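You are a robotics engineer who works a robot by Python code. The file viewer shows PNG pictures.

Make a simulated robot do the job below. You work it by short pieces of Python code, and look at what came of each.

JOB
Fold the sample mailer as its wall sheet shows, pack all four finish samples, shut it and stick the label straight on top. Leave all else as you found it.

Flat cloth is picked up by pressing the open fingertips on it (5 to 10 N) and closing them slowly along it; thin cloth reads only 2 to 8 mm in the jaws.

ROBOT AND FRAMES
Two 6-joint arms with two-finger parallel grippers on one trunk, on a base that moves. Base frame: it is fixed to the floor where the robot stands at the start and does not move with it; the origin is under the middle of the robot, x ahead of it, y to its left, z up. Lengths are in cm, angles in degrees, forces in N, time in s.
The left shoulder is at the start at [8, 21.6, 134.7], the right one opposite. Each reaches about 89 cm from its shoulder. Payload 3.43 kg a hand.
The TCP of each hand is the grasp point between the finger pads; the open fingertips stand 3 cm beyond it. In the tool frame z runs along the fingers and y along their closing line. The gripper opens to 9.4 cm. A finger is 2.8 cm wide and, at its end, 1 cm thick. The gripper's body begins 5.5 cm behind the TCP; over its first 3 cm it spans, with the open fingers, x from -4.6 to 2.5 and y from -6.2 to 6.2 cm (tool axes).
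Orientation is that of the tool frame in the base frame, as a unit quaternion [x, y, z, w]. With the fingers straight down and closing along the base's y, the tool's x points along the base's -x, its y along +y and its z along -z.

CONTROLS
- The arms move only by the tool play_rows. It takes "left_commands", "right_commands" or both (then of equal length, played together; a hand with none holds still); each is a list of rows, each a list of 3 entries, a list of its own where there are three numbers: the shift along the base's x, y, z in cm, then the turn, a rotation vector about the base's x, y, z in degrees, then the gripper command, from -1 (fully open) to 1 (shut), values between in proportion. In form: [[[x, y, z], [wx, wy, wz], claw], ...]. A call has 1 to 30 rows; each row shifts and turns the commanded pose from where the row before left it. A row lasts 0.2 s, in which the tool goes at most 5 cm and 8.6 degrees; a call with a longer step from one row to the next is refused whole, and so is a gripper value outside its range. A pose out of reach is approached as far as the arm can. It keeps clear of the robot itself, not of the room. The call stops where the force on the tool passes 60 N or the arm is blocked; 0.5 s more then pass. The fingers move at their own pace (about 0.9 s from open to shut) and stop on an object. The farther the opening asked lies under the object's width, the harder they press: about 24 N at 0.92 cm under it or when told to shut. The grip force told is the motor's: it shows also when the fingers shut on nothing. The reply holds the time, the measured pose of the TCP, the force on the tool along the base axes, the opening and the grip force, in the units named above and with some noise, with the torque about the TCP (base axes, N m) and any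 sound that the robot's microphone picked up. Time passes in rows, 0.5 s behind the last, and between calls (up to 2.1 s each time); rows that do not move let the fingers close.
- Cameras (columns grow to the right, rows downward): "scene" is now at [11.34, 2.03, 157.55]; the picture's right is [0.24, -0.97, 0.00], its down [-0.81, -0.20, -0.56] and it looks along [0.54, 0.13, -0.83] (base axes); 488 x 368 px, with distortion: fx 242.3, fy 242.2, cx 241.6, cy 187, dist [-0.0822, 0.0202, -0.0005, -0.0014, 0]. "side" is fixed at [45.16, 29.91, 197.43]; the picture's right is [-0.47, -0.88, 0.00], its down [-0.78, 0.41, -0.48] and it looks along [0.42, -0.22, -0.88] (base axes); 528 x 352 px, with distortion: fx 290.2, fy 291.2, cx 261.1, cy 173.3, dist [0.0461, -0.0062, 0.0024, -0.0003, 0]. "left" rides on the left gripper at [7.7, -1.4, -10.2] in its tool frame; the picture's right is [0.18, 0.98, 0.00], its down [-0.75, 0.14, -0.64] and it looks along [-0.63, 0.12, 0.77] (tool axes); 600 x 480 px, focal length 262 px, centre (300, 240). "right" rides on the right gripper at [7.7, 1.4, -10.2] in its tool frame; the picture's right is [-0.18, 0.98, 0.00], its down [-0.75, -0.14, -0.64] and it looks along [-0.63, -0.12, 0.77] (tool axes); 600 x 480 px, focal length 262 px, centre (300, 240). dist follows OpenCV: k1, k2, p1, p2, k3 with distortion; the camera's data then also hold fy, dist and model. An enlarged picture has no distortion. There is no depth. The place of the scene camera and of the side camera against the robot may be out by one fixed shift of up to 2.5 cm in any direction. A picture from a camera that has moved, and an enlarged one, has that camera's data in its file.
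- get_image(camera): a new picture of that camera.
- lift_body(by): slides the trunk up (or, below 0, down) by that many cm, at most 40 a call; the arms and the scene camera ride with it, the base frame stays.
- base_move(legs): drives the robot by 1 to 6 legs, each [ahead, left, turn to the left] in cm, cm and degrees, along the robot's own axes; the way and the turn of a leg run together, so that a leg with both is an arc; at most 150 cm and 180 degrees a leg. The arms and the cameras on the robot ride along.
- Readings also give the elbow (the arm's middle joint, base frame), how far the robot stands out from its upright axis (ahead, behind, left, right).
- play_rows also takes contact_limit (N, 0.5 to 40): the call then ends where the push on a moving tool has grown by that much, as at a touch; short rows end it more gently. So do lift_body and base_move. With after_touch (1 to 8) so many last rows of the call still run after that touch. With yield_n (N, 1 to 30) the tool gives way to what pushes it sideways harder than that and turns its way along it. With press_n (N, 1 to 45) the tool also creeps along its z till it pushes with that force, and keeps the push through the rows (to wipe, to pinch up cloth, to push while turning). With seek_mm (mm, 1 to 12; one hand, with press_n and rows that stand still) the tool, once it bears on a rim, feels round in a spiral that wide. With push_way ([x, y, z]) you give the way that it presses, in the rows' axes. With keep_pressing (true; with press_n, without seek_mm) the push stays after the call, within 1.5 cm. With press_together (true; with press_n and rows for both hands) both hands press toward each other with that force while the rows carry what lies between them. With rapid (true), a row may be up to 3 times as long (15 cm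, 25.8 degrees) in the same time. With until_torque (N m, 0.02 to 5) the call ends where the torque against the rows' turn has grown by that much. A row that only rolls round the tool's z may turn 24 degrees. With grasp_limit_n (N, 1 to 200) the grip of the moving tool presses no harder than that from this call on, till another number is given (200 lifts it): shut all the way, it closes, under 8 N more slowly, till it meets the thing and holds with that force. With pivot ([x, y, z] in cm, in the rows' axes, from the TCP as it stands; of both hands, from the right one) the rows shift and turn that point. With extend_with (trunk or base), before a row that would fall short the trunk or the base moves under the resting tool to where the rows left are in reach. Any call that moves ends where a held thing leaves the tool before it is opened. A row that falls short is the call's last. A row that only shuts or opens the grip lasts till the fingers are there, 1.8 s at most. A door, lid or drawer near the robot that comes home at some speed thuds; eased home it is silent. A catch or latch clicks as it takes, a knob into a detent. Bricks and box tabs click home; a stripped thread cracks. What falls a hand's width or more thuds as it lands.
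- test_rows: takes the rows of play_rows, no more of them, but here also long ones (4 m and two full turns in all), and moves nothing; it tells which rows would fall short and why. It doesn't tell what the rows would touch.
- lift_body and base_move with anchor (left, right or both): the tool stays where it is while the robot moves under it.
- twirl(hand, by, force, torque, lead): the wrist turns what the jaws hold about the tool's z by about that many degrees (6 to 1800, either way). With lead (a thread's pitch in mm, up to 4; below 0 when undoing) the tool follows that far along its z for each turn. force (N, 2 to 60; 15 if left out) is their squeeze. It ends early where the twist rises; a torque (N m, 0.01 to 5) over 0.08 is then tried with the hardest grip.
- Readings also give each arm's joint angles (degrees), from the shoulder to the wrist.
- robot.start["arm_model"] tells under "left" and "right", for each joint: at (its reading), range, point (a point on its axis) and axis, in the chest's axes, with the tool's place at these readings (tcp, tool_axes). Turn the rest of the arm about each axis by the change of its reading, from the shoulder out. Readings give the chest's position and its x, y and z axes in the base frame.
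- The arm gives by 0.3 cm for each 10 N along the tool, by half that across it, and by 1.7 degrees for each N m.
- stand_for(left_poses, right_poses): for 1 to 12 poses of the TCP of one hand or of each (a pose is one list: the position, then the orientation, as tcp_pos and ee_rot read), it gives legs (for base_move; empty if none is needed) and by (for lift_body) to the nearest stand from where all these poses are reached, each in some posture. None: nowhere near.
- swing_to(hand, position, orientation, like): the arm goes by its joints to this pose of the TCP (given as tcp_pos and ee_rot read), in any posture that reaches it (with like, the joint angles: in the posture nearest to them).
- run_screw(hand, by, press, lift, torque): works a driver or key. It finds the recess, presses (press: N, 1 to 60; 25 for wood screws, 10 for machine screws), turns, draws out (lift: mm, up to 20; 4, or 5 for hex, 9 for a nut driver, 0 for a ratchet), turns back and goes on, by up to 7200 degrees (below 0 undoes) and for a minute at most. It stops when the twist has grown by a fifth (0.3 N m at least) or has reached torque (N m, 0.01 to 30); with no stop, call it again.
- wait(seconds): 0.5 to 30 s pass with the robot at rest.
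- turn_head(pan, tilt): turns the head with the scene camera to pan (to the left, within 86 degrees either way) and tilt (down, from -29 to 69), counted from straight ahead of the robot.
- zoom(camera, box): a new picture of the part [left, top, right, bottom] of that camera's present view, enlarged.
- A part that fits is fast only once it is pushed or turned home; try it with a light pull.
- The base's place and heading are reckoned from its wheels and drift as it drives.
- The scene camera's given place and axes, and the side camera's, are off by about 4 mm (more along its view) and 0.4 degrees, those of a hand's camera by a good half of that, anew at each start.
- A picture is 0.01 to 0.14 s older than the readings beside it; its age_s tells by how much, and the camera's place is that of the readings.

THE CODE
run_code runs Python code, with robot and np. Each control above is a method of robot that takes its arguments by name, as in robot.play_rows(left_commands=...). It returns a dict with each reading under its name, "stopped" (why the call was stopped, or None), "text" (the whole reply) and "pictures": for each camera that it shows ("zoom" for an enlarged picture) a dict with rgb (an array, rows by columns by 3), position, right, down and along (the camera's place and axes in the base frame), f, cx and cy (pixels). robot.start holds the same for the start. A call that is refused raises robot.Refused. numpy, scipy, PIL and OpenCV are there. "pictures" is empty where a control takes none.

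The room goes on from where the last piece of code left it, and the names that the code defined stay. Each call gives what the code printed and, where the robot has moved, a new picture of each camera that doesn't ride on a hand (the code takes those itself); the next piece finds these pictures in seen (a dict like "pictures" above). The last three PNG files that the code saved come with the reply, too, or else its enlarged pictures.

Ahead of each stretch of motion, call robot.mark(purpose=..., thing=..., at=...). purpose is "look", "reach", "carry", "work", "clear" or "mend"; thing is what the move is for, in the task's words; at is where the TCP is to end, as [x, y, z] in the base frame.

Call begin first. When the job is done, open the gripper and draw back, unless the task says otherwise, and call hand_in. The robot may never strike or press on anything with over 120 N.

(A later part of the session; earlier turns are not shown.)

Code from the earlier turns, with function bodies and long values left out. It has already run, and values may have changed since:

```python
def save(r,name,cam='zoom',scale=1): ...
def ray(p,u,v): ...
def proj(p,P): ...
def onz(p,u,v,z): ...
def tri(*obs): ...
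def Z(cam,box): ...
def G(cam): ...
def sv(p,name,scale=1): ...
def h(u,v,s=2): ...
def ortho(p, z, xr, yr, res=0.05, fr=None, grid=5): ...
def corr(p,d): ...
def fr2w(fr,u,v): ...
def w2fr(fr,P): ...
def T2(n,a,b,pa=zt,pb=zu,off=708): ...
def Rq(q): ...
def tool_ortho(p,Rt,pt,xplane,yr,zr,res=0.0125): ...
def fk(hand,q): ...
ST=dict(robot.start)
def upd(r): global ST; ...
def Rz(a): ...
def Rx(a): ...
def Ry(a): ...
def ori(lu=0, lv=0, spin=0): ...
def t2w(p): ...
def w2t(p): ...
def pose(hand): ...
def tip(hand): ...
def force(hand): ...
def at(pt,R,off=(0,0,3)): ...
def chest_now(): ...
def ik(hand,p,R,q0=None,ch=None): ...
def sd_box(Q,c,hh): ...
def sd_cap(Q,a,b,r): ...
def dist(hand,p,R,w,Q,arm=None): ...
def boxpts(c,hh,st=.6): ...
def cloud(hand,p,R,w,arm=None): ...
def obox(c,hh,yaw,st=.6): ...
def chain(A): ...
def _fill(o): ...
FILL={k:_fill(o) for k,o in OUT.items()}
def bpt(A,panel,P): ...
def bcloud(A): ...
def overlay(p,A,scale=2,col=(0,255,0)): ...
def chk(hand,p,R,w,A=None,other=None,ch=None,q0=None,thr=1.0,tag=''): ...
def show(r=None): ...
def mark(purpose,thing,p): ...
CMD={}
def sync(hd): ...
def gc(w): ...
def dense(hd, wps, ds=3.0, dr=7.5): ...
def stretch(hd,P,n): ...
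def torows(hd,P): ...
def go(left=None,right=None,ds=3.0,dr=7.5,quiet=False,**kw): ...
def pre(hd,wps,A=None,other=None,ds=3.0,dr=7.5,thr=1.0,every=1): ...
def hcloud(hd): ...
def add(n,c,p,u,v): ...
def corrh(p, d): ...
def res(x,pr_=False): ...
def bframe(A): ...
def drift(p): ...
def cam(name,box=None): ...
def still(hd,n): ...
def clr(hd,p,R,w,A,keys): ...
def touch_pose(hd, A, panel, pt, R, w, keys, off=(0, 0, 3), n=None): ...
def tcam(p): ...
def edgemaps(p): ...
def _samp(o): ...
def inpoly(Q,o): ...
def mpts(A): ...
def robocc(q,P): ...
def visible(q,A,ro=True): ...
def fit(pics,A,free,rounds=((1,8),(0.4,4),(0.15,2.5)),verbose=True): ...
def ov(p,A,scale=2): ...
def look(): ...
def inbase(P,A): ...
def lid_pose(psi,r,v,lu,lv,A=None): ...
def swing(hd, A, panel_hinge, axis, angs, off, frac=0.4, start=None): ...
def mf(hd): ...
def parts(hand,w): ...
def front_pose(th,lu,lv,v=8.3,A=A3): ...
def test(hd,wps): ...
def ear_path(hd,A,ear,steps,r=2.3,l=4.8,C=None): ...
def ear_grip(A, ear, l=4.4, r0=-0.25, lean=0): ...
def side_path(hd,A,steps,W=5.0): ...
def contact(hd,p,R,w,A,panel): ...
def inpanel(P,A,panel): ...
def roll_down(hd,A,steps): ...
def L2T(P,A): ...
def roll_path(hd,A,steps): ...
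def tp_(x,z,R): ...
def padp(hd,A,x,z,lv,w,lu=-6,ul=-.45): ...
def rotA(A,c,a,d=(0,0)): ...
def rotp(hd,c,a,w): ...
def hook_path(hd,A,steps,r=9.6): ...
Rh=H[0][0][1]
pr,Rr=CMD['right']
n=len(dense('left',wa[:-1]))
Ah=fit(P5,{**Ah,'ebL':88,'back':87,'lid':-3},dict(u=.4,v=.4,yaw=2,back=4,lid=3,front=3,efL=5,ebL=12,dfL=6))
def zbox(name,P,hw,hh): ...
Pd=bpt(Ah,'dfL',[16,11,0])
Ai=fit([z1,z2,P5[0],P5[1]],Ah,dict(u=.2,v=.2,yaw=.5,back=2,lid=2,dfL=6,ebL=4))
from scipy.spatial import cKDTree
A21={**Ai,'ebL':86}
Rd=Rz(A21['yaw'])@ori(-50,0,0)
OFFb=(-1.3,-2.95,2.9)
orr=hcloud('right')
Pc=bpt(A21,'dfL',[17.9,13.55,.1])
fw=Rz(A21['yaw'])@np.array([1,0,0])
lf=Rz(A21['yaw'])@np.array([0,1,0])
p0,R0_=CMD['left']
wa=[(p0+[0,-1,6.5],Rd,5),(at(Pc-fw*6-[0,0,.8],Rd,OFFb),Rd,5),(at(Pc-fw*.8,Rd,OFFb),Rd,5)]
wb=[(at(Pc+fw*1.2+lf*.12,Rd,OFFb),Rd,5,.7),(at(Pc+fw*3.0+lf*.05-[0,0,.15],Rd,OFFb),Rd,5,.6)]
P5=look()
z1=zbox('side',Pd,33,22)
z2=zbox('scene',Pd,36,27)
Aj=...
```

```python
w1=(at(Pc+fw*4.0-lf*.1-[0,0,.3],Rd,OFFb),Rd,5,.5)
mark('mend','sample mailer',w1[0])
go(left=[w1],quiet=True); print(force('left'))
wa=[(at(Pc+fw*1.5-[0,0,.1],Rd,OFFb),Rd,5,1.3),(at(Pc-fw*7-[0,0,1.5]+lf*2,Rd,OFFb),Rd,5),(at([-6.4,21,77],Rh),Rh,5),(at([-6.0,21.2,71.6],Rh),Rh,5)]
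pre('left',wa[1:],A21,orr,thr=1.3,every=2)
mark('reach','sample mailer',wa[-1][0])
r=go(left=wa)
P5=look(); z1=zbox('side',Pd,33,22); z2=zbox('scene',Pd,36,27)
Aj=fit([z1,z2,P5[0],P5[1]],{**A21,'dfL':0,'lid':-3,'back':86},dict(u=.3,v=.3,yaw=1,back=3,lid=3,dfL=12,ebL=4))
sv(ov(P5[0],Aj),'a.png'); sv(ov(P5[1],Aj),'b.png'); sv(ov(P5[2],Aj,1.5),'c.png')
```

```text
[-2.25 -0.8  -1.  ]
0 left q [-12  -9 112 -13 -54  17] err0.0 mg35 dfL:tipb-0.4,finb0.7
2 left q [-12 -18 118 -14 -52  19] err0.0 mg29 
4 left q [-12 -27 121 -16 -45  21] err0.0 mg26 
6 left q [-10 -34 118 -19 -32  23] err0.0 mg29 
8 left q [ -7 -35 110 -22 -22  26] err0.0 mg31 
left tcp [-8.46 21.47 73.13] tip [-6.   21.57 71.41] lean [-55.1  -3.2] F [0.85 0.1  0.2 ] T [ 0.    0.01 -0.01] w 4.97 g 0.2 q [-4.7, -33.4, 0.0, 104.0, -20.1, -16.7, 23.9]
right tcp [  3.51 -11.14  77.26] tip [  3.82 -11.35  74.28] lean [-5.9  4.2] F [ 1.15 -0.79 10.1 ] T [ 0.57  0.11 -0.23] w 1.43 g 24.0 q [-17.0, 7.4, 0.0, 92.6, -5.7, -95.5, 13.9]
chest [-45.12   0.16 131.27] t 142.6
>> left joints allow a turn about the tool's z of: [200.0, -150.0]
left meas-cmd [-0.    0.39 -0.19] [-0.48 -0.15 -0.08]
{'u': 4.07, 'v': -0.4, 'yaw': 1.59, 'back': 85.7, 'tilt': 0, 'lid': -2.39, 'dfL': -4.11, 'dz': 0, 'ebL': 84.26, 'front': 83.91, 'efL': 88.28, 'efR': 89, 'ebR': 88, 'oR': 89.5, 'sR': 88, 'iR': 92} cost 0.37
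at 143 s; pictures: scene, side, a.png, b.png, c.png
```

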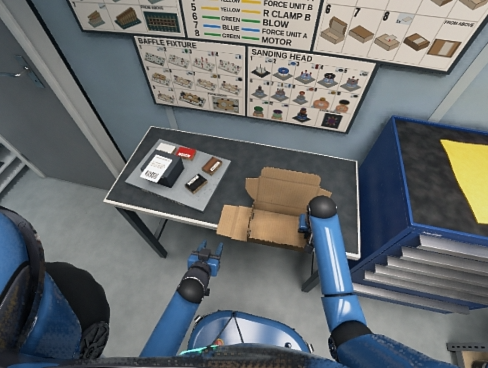

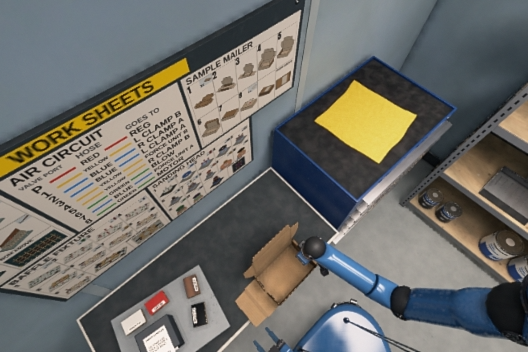

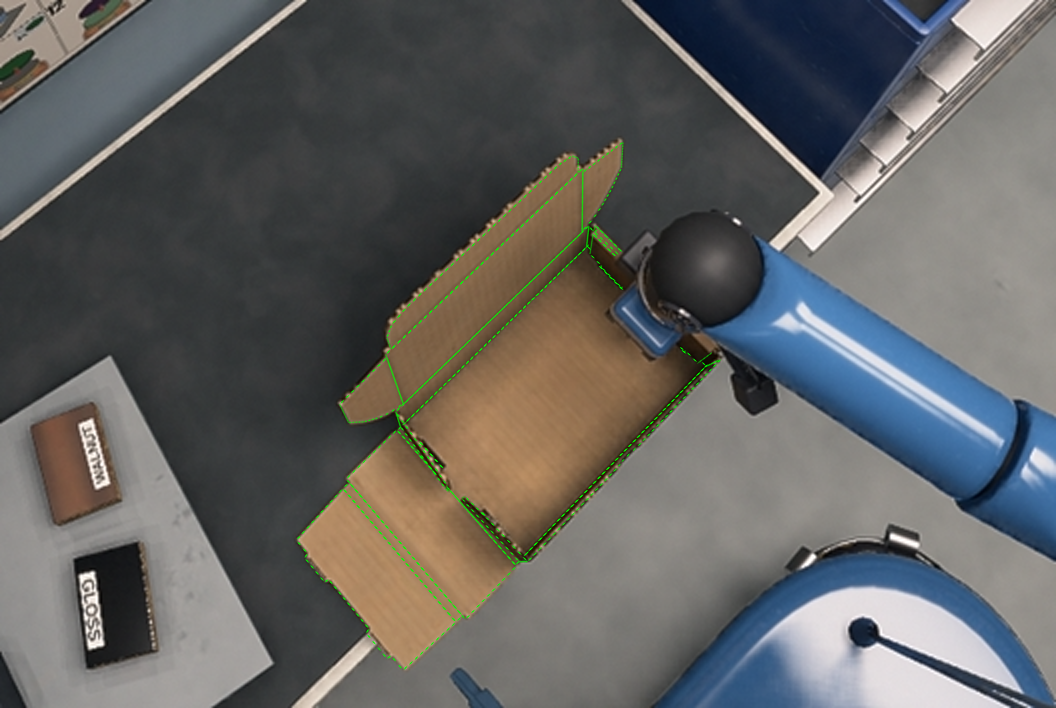

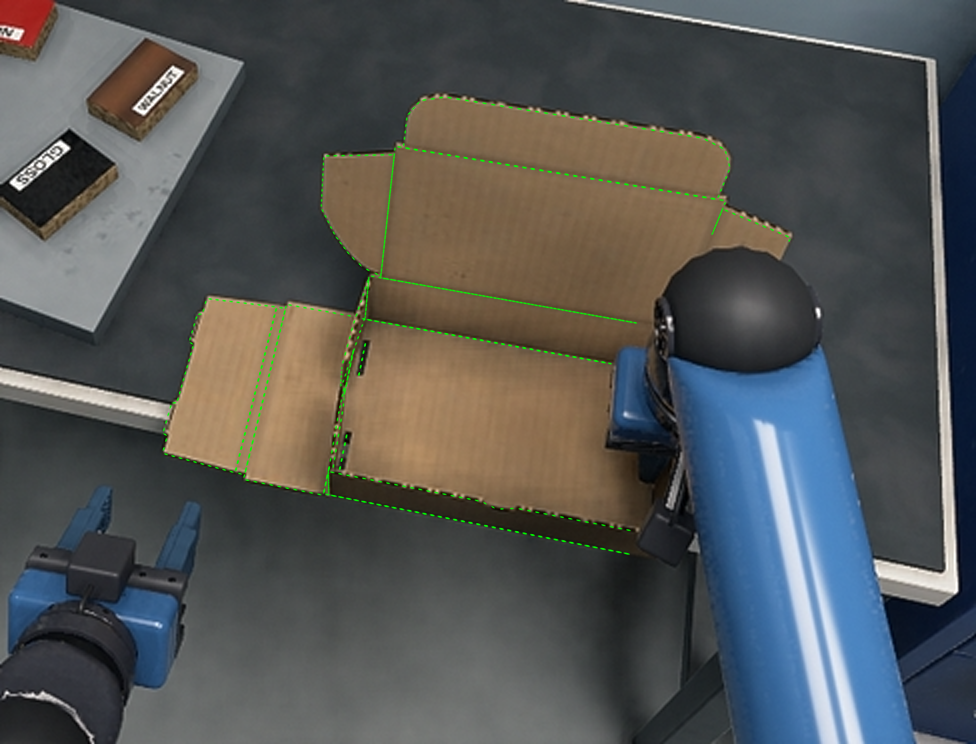

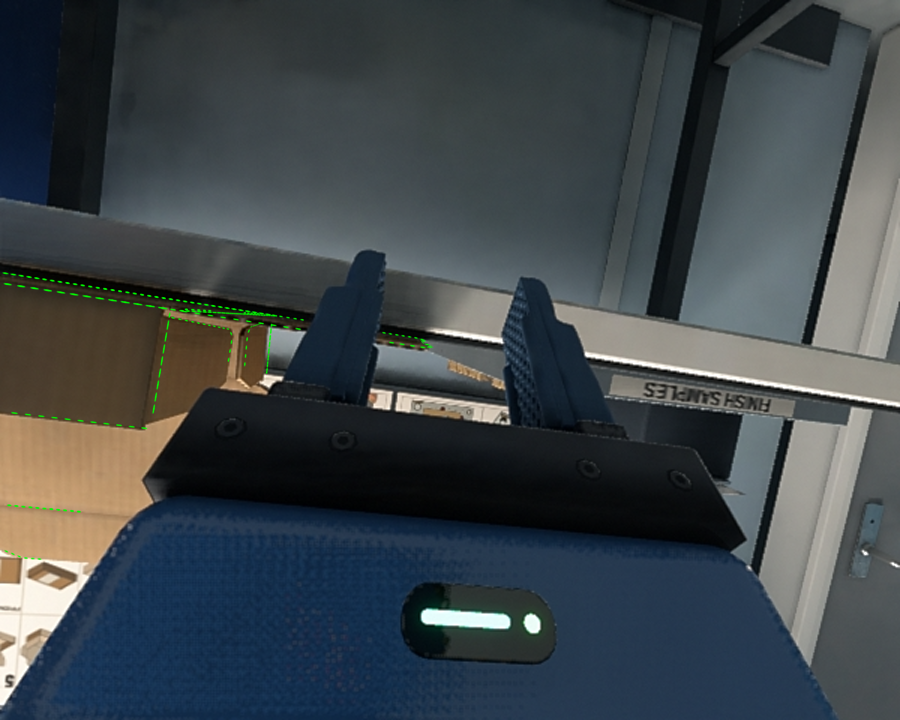

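```python
A22={**Aj}; sync('left')
h1=[(-9,0,0,-55,0,-5.25,8.6,None),(0,0,0,-55,0,-5.15,8.6,None),(7,3,3,-55,3,-5.15,8.5,None),(15,6,6,-55,7,-5.1,8.3,None),(25,6,6,-53,13,-5.1,8.1,None),(35,5,5,-50,19,-5.1,8.0,None),(45,5,4,-46,25,-5.15,8.1,None),(54,4,4,-42,29,-5.1,8.4,None)]
H=roll_path('left',A22,h1); orr=hcloud('right')
for (w_,Ab,x),s in zip(H,h1):
    c_=contact('left',*w_,Ab,'iL'); chk('left',*w_,Ab if s[0]>=0 else A22,orr,tag='%d %s %s %s %s'%(s[0],w_[0].round(1),c_[1],c_[2],c_[3].round(1)),thr=1.5)
ok=all(np.linalg.norm(H[i][0][0]-H[i+1][0][0])<2.2 for i in range(len(H)-1)); assert ok
mark('reach','sample mailer',H[0][0][0]); go(left=[(*H[0][0],1.8)],quiet=True)
mark('work','sample mailer',H[-1][0][0])
ww=[(*s[0],1.7) for s in H[1:]]
r=go(left=ww+[ww[-1]]*2); print(mf('left'),mf('right'))
P5=look(); Ah=fit(P5,{**A22,'oL':52,'sL':4,'iL':4},dict(u=.5,v=.3,yaw=3,oL=14,sL=10,iL=10,front=4,efL=6,ebL=6,dz=.5))
sv(ov(P5[0],Ah),'a.png'); sv(ov(P5[2],Ah,1.5),'b.png'); sv(ov(P5[1],Ah),'c.png')
```

```text
-9 [-4.2 21.2 71.5] tipb [-6.28 19.47] [-1.6 -2.7  0.6] left q [ -3 -26  97 -14 -17  17] err0.0 mg40 table:tipa1.1,tipb0.9 | iL:tipb1.3,finb1.2
0 [-4.1 21.7 72.8] tipb [-6.3 19.2] [-1.6 -3.3  0.5] left q [ -2 -27 100  -8 -18   9] err0.0 mg39 table:tipa0.9,tipb0.8 | iL:tipb0.2,finb0.2
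7 [-4.1 22.3 74. ] tipb [-6.27 19.73] [-1.6 -3.5  0.6] left q [  4 -28 103  12 -21 -11] err0.0 mg38 table:tipa0.9,tipb0.8 | iL:tipb0.2,finb0.3
15 [-3.9 22.4 75.5] tipb [-6.23 20.27] [-1.6 -3.6  0.6] left q [  8 -28 106  27 -26 -26] err0.0 mg38 table:tipa1.0,tipb1.5 | iL:tipb0.3,finb0.3
25 [-3.7 22.3 76.7] finb [-6.21 20.54] [-1.6 -4.   0.5] left q [ 14 -27 108  38 -35 -34] err0.0 mg39 table:tipa1.3 | iL:tipb0.5,finb0.3
35 [-3.5 21.7 78. ] finb [-6.17 21.08] [-1.6 -4.   0.4] left q [ 17 -26 110  42 -45 -35] err0.0 mg37 iL:tipb0.6,finb0.2
45 [-3.2 20.8 79.5] finb [-6.12 21.88] [-1.6 -4.   0.3] left q [ 18 -24 112  43 -55 -32] err0.0 mg35 iL:tipb0.6,finb0.2
54 [-2.9 19.6 80.8] finb [-6.1  22.15] [-1.2 -4.   0.4] left q [ 18 -22 114  43 -62 -27] err0.0 mg33 iL:tipb0.3,finb0.1
left tcp [-3.03 19.65 81.07] tip [-1.08 18.39 79.17] lean [-45.7  33.4] F [ 1.02  0.37 -0.6 ] T [0.03 0.02 0.01] w 4.93 g 0.1 q [17.3, -22.2, 0.0, 114.7, 42.0, -62.1, -25.8]
right tcp [  3.52 -11.15  77.25] tip [  3.83 -11.37  74.27] lean [-5.9  4.2] F [ 0.94  0.91 10.6 ] T [ 0.53  0.03 -0.26] w 1.43 g 23.9 q [-17.0, 7.4, 0.0, 92.6, -5.7, -95.5, 14.0]
chest [-45.1    0.17 131.27] t 146.6
>> left joints allow a turn about the tool's z of: [140.0, -190.0]
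left meas-cmd [-0.08 -0.    0.22] [ 0.54  0.12 -0.05]
[-0.4   0.58 -1.16] [ 0.57  0.13 10.61]
{'u': 4.07, 'v': -0.33, 'yaw': 1.21, 'back': 85.7, 'tilt': 0, 'lid': -2.39, 'dfL': -4.11, 'dz': 0.03, 'ebL': 84.86, 'front': 84.03, 'efL': 87.4, 'efR': 89, 'ebR': 88, 'oR': 89.5, 'sR': 88, 'iR': 92, 'oL': 55.16, 'sL': -11.78, 'iL': 19.59} cost 0.39
at 147 s; pictures: scene, side, a.png, b.png, c.png
```

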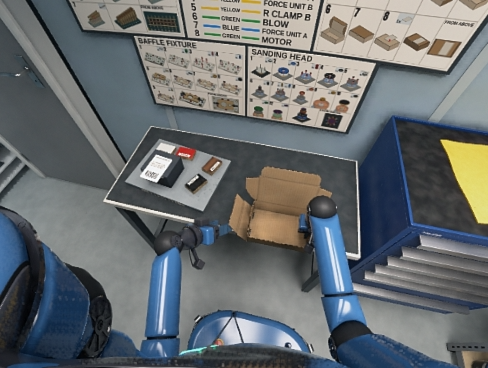

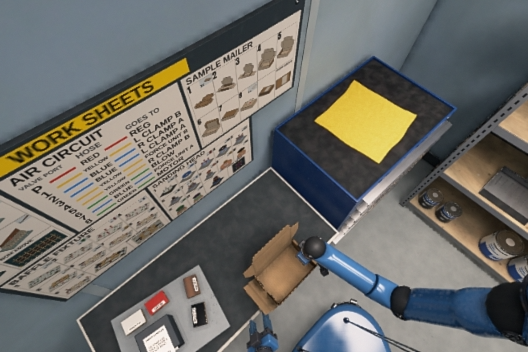

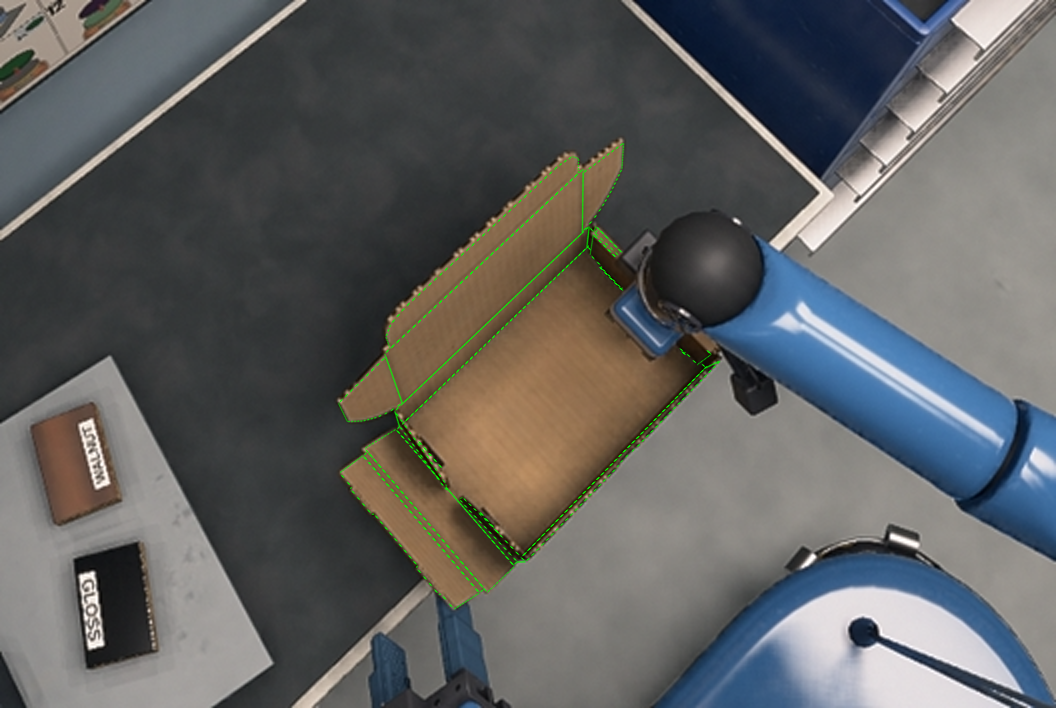

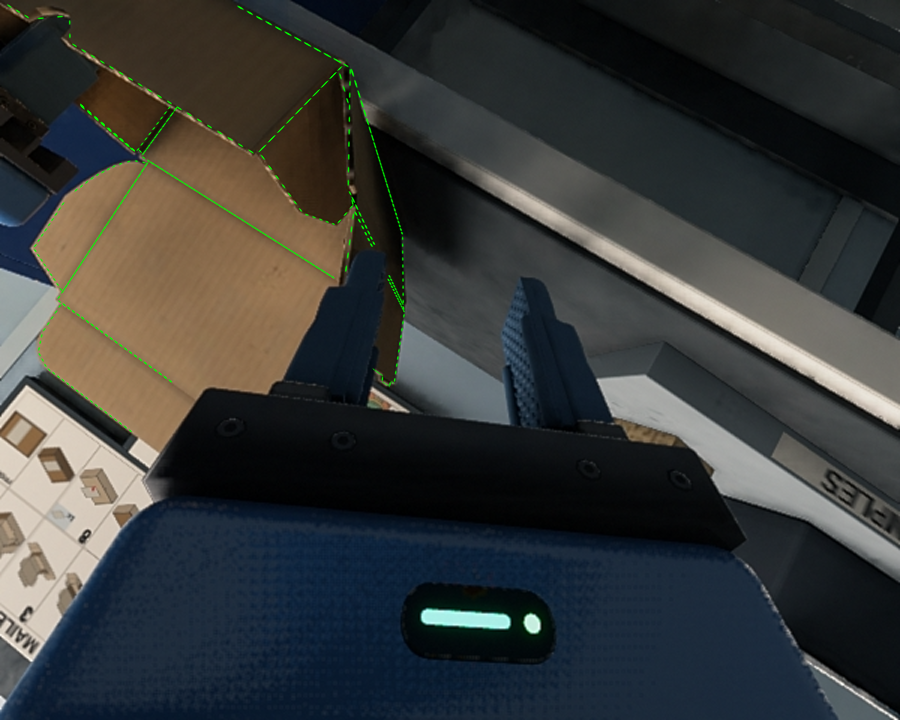

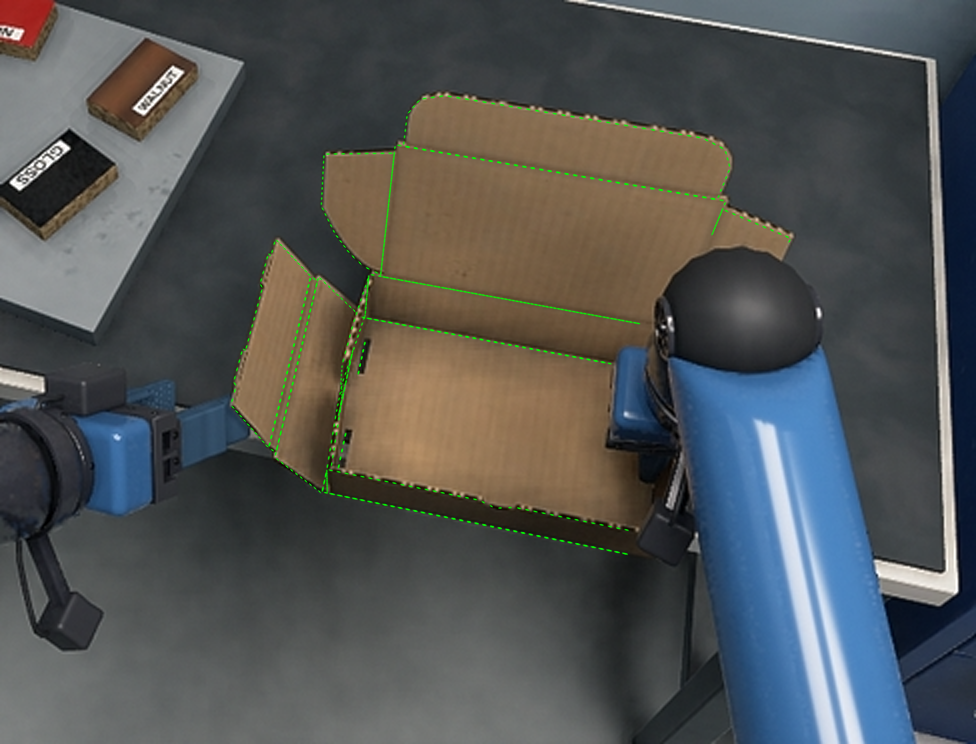

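```python
A23={**Ah,'sL':4,'iL':4,'dz':0,'u':4.08,'v':-.36,'yaw':1.2}
h2=[(62,4,4,-37,32,-4.7,8.8,None),(70,4,4,-33,31,-3.7,9.2,None),(79,4,4,-29,29,-2.0,9.4,None),(87,4,4,-25,26,-.7,9.6,None),
(91,12,6,-22,21,-.4,9.65,None),(92,26,10,-20,17,-.4,9.65,None),(92,42,12,-18,13,-.4,9.65,None),(92,57,14,-16,9,-.4,9.65,None),(91,72,16,-14,5,-.4,9.7,None),(91,83,23,-13,2,-.4,9.8,None)]
h3=[(90,88,36,-11,0,-.4,9.9,1.6),(88,90,50,-9,-1,-.4,10.0,1.6),(87,92,62,-7,-2,-.4,10.15,1.6)]
H2=roll_path('left',A23,h2); H3=roll_path('left',A23,h3)
for (w_,Ab,x),s in zip(H2+H3,h2+h3):
    chk('left',*w_,Ab,orr,tag='%d/%d x%.2f w%.2f tcp %s'%(s[0],s[1]+s[2],x,w_[2],inbase(w_[0],A23)),thr=1.0)
H4=[padp('left',A23,2.0,1.3,-3,3.6,ul=-.4),padp('left',A23,1.5,1.3,-4,3.2,ul=-.4),padp('left',A23,1.0,1.4,-5,2.8,ul=-.4),padp('left',A23,.35,1.6,-5.5,2.4,ul=-.4)]
for w_,i in zip(H4,(75,80,87,90)): chk('left',*w_,{**A23,'oL':88,'sL':90,'iL':i},orr,tag='tcp %s'%inbase(w_[0],A23),thr=1.0)
```

```text
62/8 x-4.68 w5.00 tcp [-5.92 19.33  8.27] left q [ 16 -18 115  42 -70 -21] err0.0 mg32 iL:tipb0.1,finb0.3
70/8 x-3.64 w5.00 tcp [-4.83 18.29  9.34] left q [ 13 -15 116  37 -74 -13] err0.0 mg31 iL:tipb0.1,finb0.5
79/8 x-2.33 w5.00 tcp [-3.04 16.95 10.16] left q [  8 -11 115  32 -78  -6] err0.0 mg32 iL:tipb0.1,finb0.8
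87/8 x-1.02 w5.00 tcp [-1.65 15.58 10.82] left q [  3  -7 115  26 -83   0] err0.0 mg32 iL:tipb0.1,finb1.0
91/18 x0.34 w5.00 tcp [-1.3  14.08 11.23] left q [ -2  -4 115  19 -87   6] err0.0 mg28 iL:tipb0.2
92/36 x1.73 w5.00 tcp [-1.27 12.55 11.09] left q [ -7  -3 114  14 -89  11] err0.0 mg26 iL:tipb0.1
92/54 x2.83 w5.00 tcp [-1.22 11.3  10.55] left q [-11  -1 112   9 -91  14] err0.0 mg24 iL:tipb0.2
92/71 x3.59 w5.00 tcp [-1.17 10.38  9.7 ] left q [-14   1 110   4 -93  17] err0.0 mg22 iL:tipb0.1
91/88 x3.90 w5.00 tcp [-1.1   9.87  8.79] left q [-17   3 107   0 -95  18] err0.0 mg20 iL:tipb0.1
91/106 x4.03 w5.00 tcp [-1.07  9.6   7.74] left q [-19   3 104  -3 -95  19] err0.0 mg20 iL:tipb0.2
90/124 x3.71 w5.00 tcp [-0.98  9.82  6.72] left q [-19   5 101  -4 -95  20] err0.0 mg20 iL:tipb0.1
88/140 x3.08 w4.65 tcp [-0.88 10.21  5.91] left q [-19   6  99  -4 -96  19] err0.0 mg19 iL:tipb0.2
87/154 x2.40 w3.98 tcp [-0.77 10.5   5.19] left q [-18   7  96  -4 -97  19] err0.0 mg18 iL:tipb0.1
tcp [-0.72 10.66  4.4 ] left q [-18   7  94  -5 -97  19] err0.0 mg18 iL:tipb0.2
tcp [-0.72 10.9   4.42] left q [-19   7  94  -6 -97  19] err0.0 mg18 iL:tipb0.1,finb0.9
tcp [-0.72 11.15  4.53] left q [-19   7  94  -7 -98  19] err0.0 mg17 efL:tipb0.9 | sL:finb0.9 | iL:tipb0.2,finb0.6
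tcp [-0.72 11.57  4.72] left q [-18   7  94  -7 -98  18] err0.0 mg17 ebL:tipb0.6,finb0.9 | efL:tipb0.2,finb0.5 | oL:tipb0.4,finb0.8 | sL:tipb1.0,finb0.2 | iL:tipb-0.2,finb0.1
at 147 s; pictures: none, as the robot has not moved
```

```python
ww=[(*s[0],1.3) for s in H2[:4]]+[(*s[0],1.0) for s in H2[4:]]
mark('work','sample mailer',H2[-1][0][0])
r=go(left=ww+[ww[-1]]*2); print(mf('left'),mf('right'))
P5=look(); Ah=fit(P5,{**A23,'oL':91,'sL':85,'iL':18},dict(u=.4,v=.3,yaw=2,oL=4,sL=20,iL=20,front=4,back=3))
sv(ov(P5[0],Ah),'a.png'); sv(ov(P5[2],Ah,1.5),'b.png'); sv(ov(P5[1],Ah),'c.png')
```

```text
left tcp [ 2.67  8.99 81.72] tip [ 3.36  8.91 78.8 ] lean [-13.2   1.6] F [0.28 0.75 4.5 ] T [-0.06 -0.01  0.03] w 4.93 g 0.0 q [-19.2, 3.5, 0.0, 104.6, -2.9, -95.3, 19.7]
right tcp [  3.52 -11.15  77.25] tip [  3.83 -11.37  74.27] lean [-5.9  4.2] F [2.42 0.24 8.7 ] T [ 0.56  0.1  -0.25] w 1.43 g 23.8 q [-17.0, 7.5, 0.0, 92.4, -5.7, -95.5, 13.9]
chest [-45.13   0.17 131.27] t 151.1
>> left joints allow a turn about the tool's z of: [190.0, -150.0]
left meas-cmd [-0.15 -0.13  0.27] [ 0.18 -0.2  -0.01]
[0.36 0.94 3.67] [ 0.76 -0.14 10.11]
{'u': 4.08, 'v': -0.37, 'yaw': 1.67, 'back': 84.54, 'tilt': 0, 'lid': -2.39, 'dfL': -4.11, 'dz': 0, 'ebL': 84.86, 'front': 84.01, 'efL': 87.4, 'efR': 89, 'ebR': 88, 'oR': 89.5, 'sR': 88, 'iR': 92, 'oL': 92.01, 'sL': 80.66, 'iL': 14.33} cost 0.43
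at 151 s; pictures: scene, side, a.png, b.png, c.png
```

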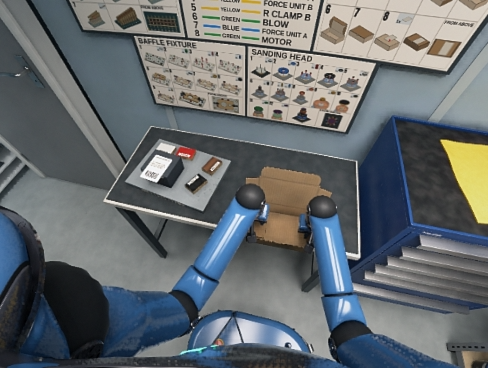

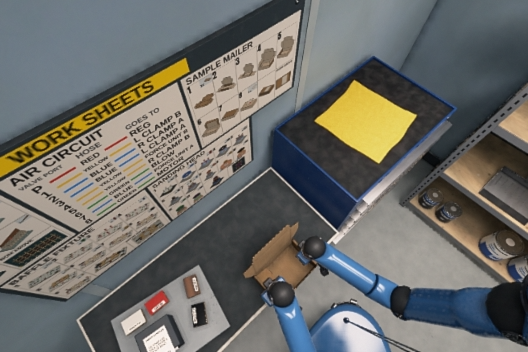

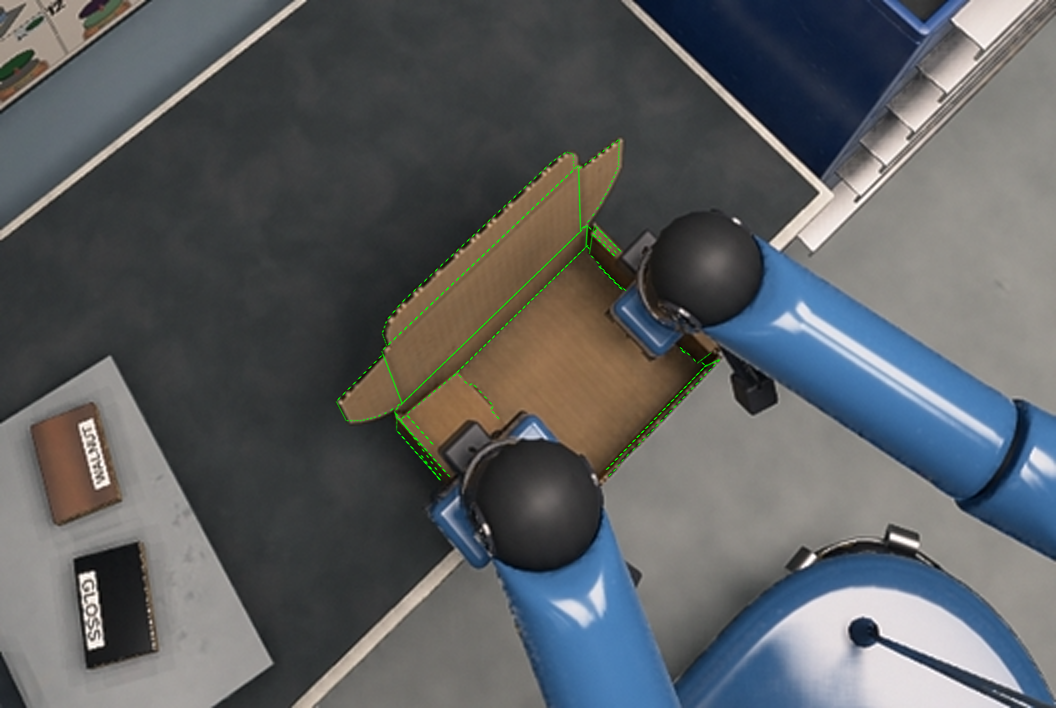

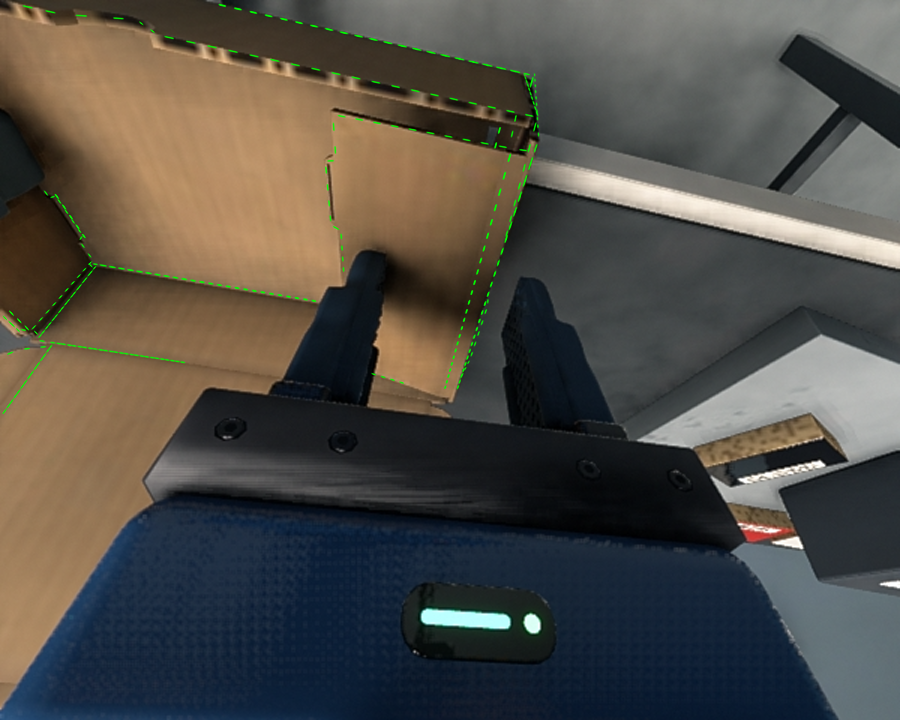

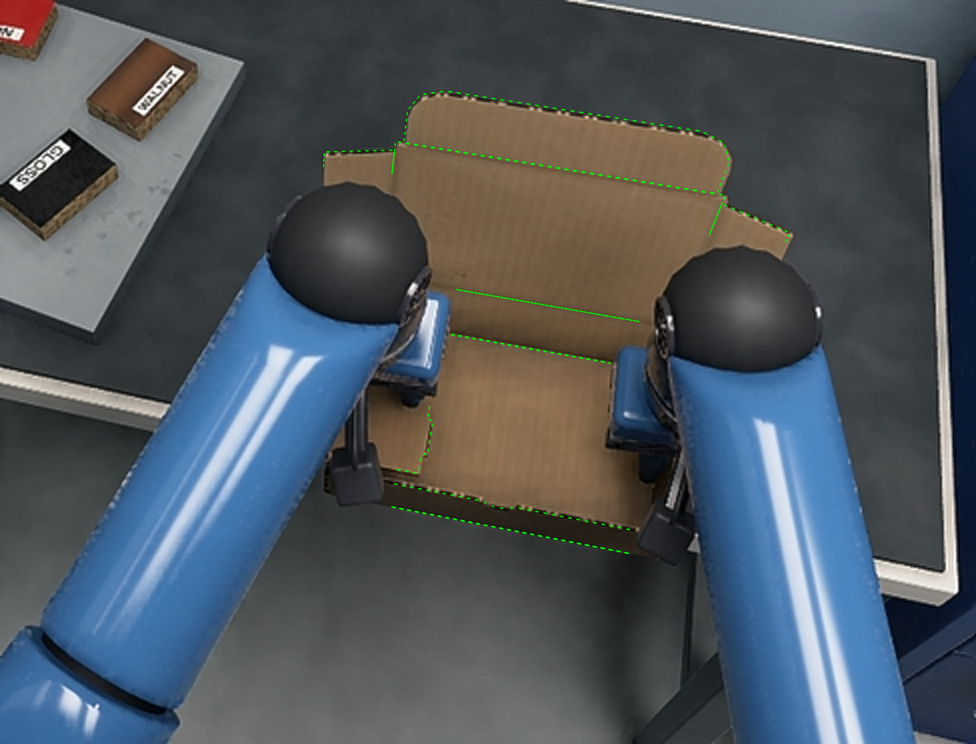

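```python
ww=[(*s[0],.6) for s in H3]+[(*H4[0],.5),(*H4[1],.3),(*H4[2],.25),(*H4[3],.22)]
mark('work','sample mailer',H4[-1][0])
r=go(left=ww+[ww[-1]]*2); print(mf('left'),mf('right'))
P5=look(); Ah=fit(P5,{**Ah,'oL':89,'sL':85,'iL':90},dict(u=.3,v=.4,yaw=1.5,oL=4,sL=10,iL=10,front=3,back=3))
sv(ov(P5[0],Ah),'a.png'); sv(ov(P5[2],Ah,1.5),'b.png'); sv(cam('left',[230,70,360,200]),'c.png',1.5)
p,R=pose('left'); print(inbase(p+R@np.array([0,-ST['left_width']/2,3]),Ah))
```

```text
left tcp [ 3.08 10.4  78.68] tip [ 3.4  10.65 75.71] lean [-6.1 -4.9] F [  0.97 -13.5    0.5 ] T [-0.42  0.04  0.1 ] w 2.69 g 6.6 q [-18.8, 7.4, 0.0, 95.0, -6.5, -98.3, 18.9]
right tcp [  3.53 -10.93  77.17] tip [  3.84 -11.14  74.19] lean [-6.  4.] F [0.56 5.73 9.7 ] T [ 0.52  0.14 -0.24] w 1.43 g 23.7 q [-17.2, 7.6, 0.0, 92.4, -5.6, -95.6, 14.0]
chest [-45.15   0.17 131.1 ] t 154.4
>> left joints allow a turn about the tool's z of: [190.0, -150.0]
left meas-cmd [-0.04 -0.67  0.22] [-0.75 -0.19  0.09]
[  0.34 -13.17   0.93] [ 0.28  6.57 10.26]
{'u': 3.98, 'v': -0.25, 'yaw': 1.46, 'back': 84.54, 'tilt': 0, 'lid': -2.39, 'dfL': -4.11, 'dz': 0, 'ebL': 84.86, 'front': 83.99, 'efL': 87.4, 'efR': 89, 'ebR': 88, 'oR': 89.5, 'sR': 88, 'iR': 92, 'oL': 90.91, 'sL': 89.45, 'iL': 83.22} cost 0.40
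[-0.3   9.67  1.82]
at 154 s; pictures: scene, side, a.png, b.png, c.png
```

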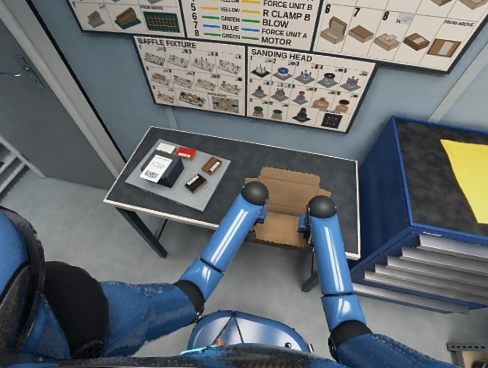

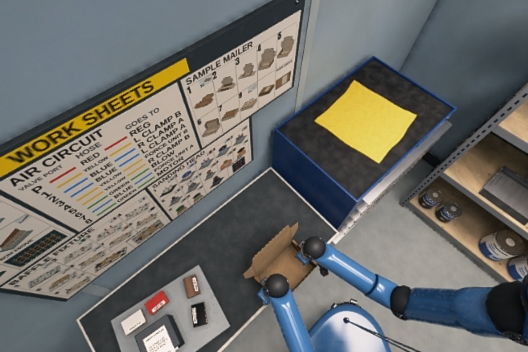

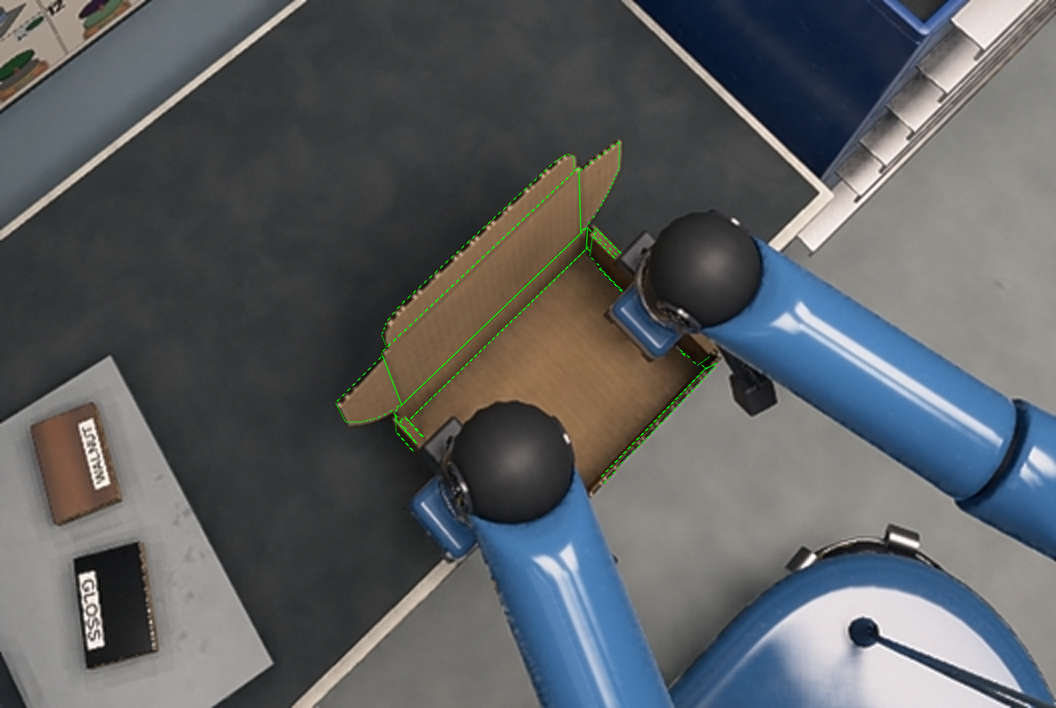

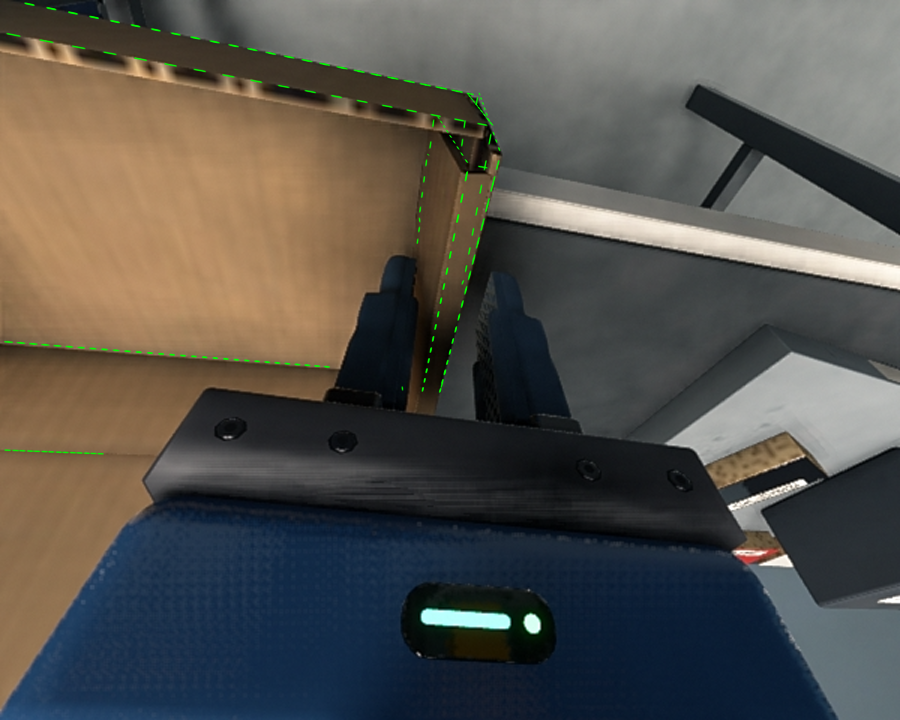

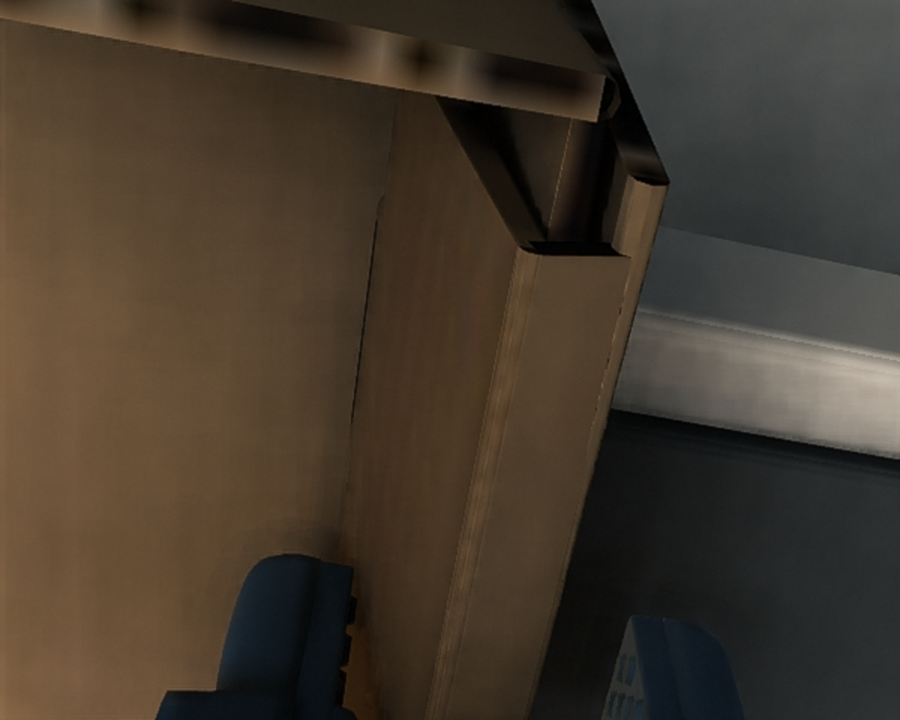

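```python
w1=(*padp('left',A23,-.15,1.72,-5.5,2.4,ul=-.4),.17)
mark('work','sample mailer',w1[0])
r=go(left=[w1]+[w1]*3); print(mf('left'),mf('right'))
P5=look(); Ah=fit(P5,{**Ah,'iL':90},dict(u=.3,v=.4,yaw=1.5,oL=4,sL=10,iL=10,front=3,back=3))
sv(ov(P5[2],Ah,1.5),'b.png'); sv(cam('left',[230,70,360,200]),'c.png',1.5)
p,R=pose('left'); print(inbase(p+R@np.array([0,-ST['left_width']/2,3]),Ah))
```

```text
left tcp [ 3.02 10.69 78.77] tip [ 3.32 10.97 75.8 ] lean [-5.8 -5.3] F [  0.87 -13.48  -1.9 ] T [-0.31 -0.09  0.1 ] w 2.74 g 7.5 q [-18.5, 7.3, 0.0, 95.1, -6.9, -98.6, 18.5]
right tcp [  3.58 -11.02  77.25] tip [  3.89 -11.23  74.27] lean [-6.  4.] F [0.31 8.56 9.8 ] T [ 0.5   0.12 -0.2 ] w 1.43 g 24.3 q [-17.3, 7.6, 0.0, 92.4, -5.6, -95.6, 14.0]
chest [-45.12   0.19 131.1 ] t 155.9
>> left joints allow a turn about the tool's z of: [190.0, -150.0]
left meas-cmd [-0.1  -0.88  0.19] [-0.36  0.12  0.01]
[  0.09 -14.29  -1.66] [-0.17  8.8  10.06]
{'u': 3.97, 'v': -0.14, 'yaw': 1.64, 'back': 84.49, 'tilt': 0, 'lid': -2.39, 'dfL': -4.11, 'dz': 0, 'ebL': 84.86, 'front': 86.91, 'efL': 87.4, 'efR': 89, 'ebR': 88, 'oR': 89.5, 'sR': 88, 'iR': 92, 'oL': 91.43, 'sL': 86.23, 'iL': 89.99} cost 0.40
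[-0.34  9.86  1.9 ]
at 156 s; pictures: scene, side, b.png, c.png
```

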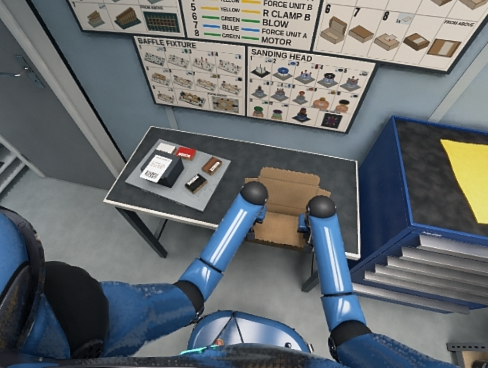

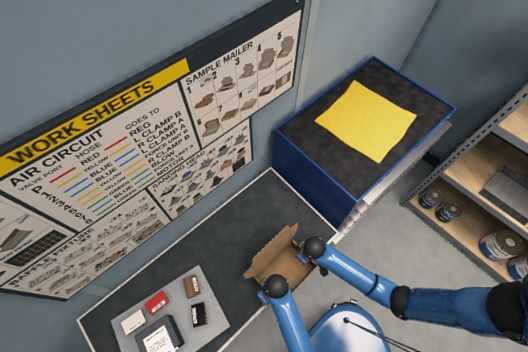

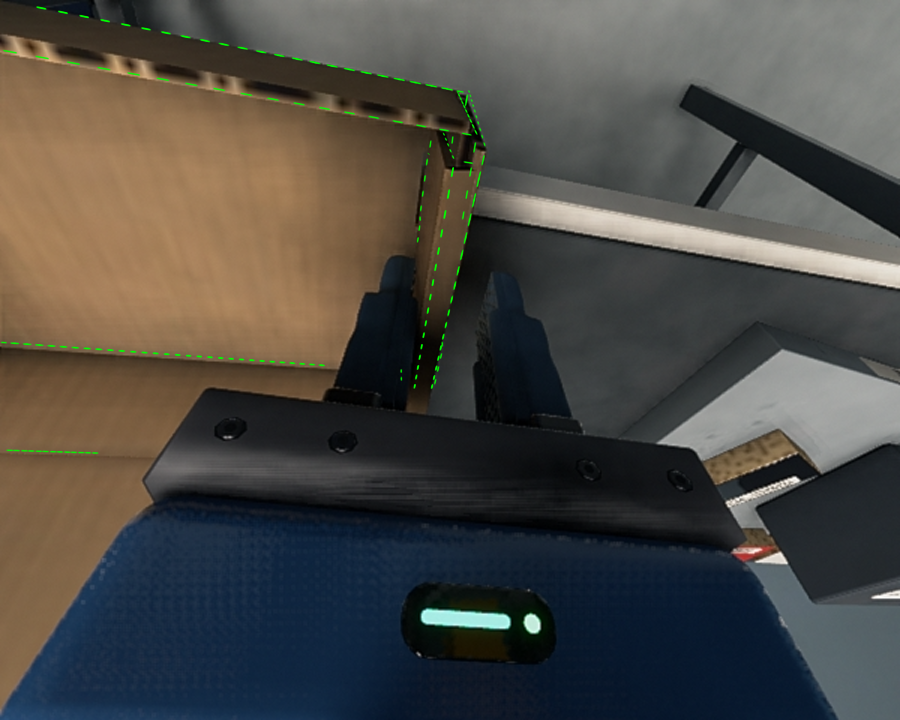

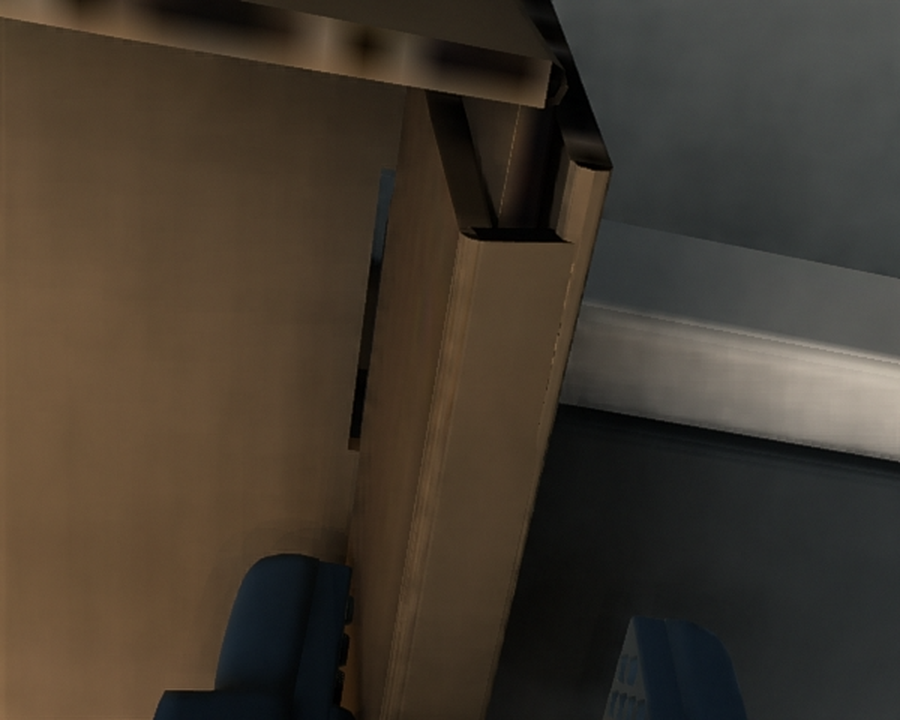

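```python
pc,Rc_=CMD['left']; pm,_=pose('left'); y=Rc_[:,1]
pe=pm-y*.68+[0,0,-.1]; pe=pe+[.1,0,0]
ws=[2.1,1.8,1.5,1.2,1.0,1.0]; fr=[.05,.25,.45,.65,.85,1.0]
ww=[(pc+(pe-pc)*f,Rc_,w) for f,w in zip(fr,ws)]
wd=[(pe-[0,0,1.5],Rc_,1.0,.25)]
mark('work','sample mailer',wd[0][0])
r=go(left=ww+wd+[wd[0]]*2); print(mf('left'),mf('right'))
P5=look(); sv(cam('left',[230,70,360,200]),'c.png',1.5)
print(inbase(tip('left'),Ah))
```

```text
left tcp [ 3.05 10.16 77.74] tip [ 3.35 10.45 74.77] lean [-5.8 -5.5] F [-0.69  9.53 13.4 ] T [-0.22  0.01  0.03] w 1.46 g 12.0 q [-19.7, 8.0, 0.0, 92.6, -7.2, -96.9, 20.2]
right tcp [  3.57 -11.05  77.25] tip [  3.89 -11.27  74.27] lean [-6.1  4.3] F [2.3  2.74 9.4 ] T [ 0.5   0.16 -0.17] w 1.43 g 23.8 q [-17.1, 7.6, 0.0, 92.2, -5.7, -95.4, 13.8]
chest [-45.23   0.28 131.09] t 159.3
>> left joints allow a turn about the tool's z of: [190.0, -150.0]
left meas-cmd [-0.09  0.15  0.64] [-0.15  0.08  0.36]
[-0.42 10.29 13.79] [1.95 2.71 9.94]
[-0.33 10.71  0.99]
at 159 s; pictures: scene, side, c.png
```

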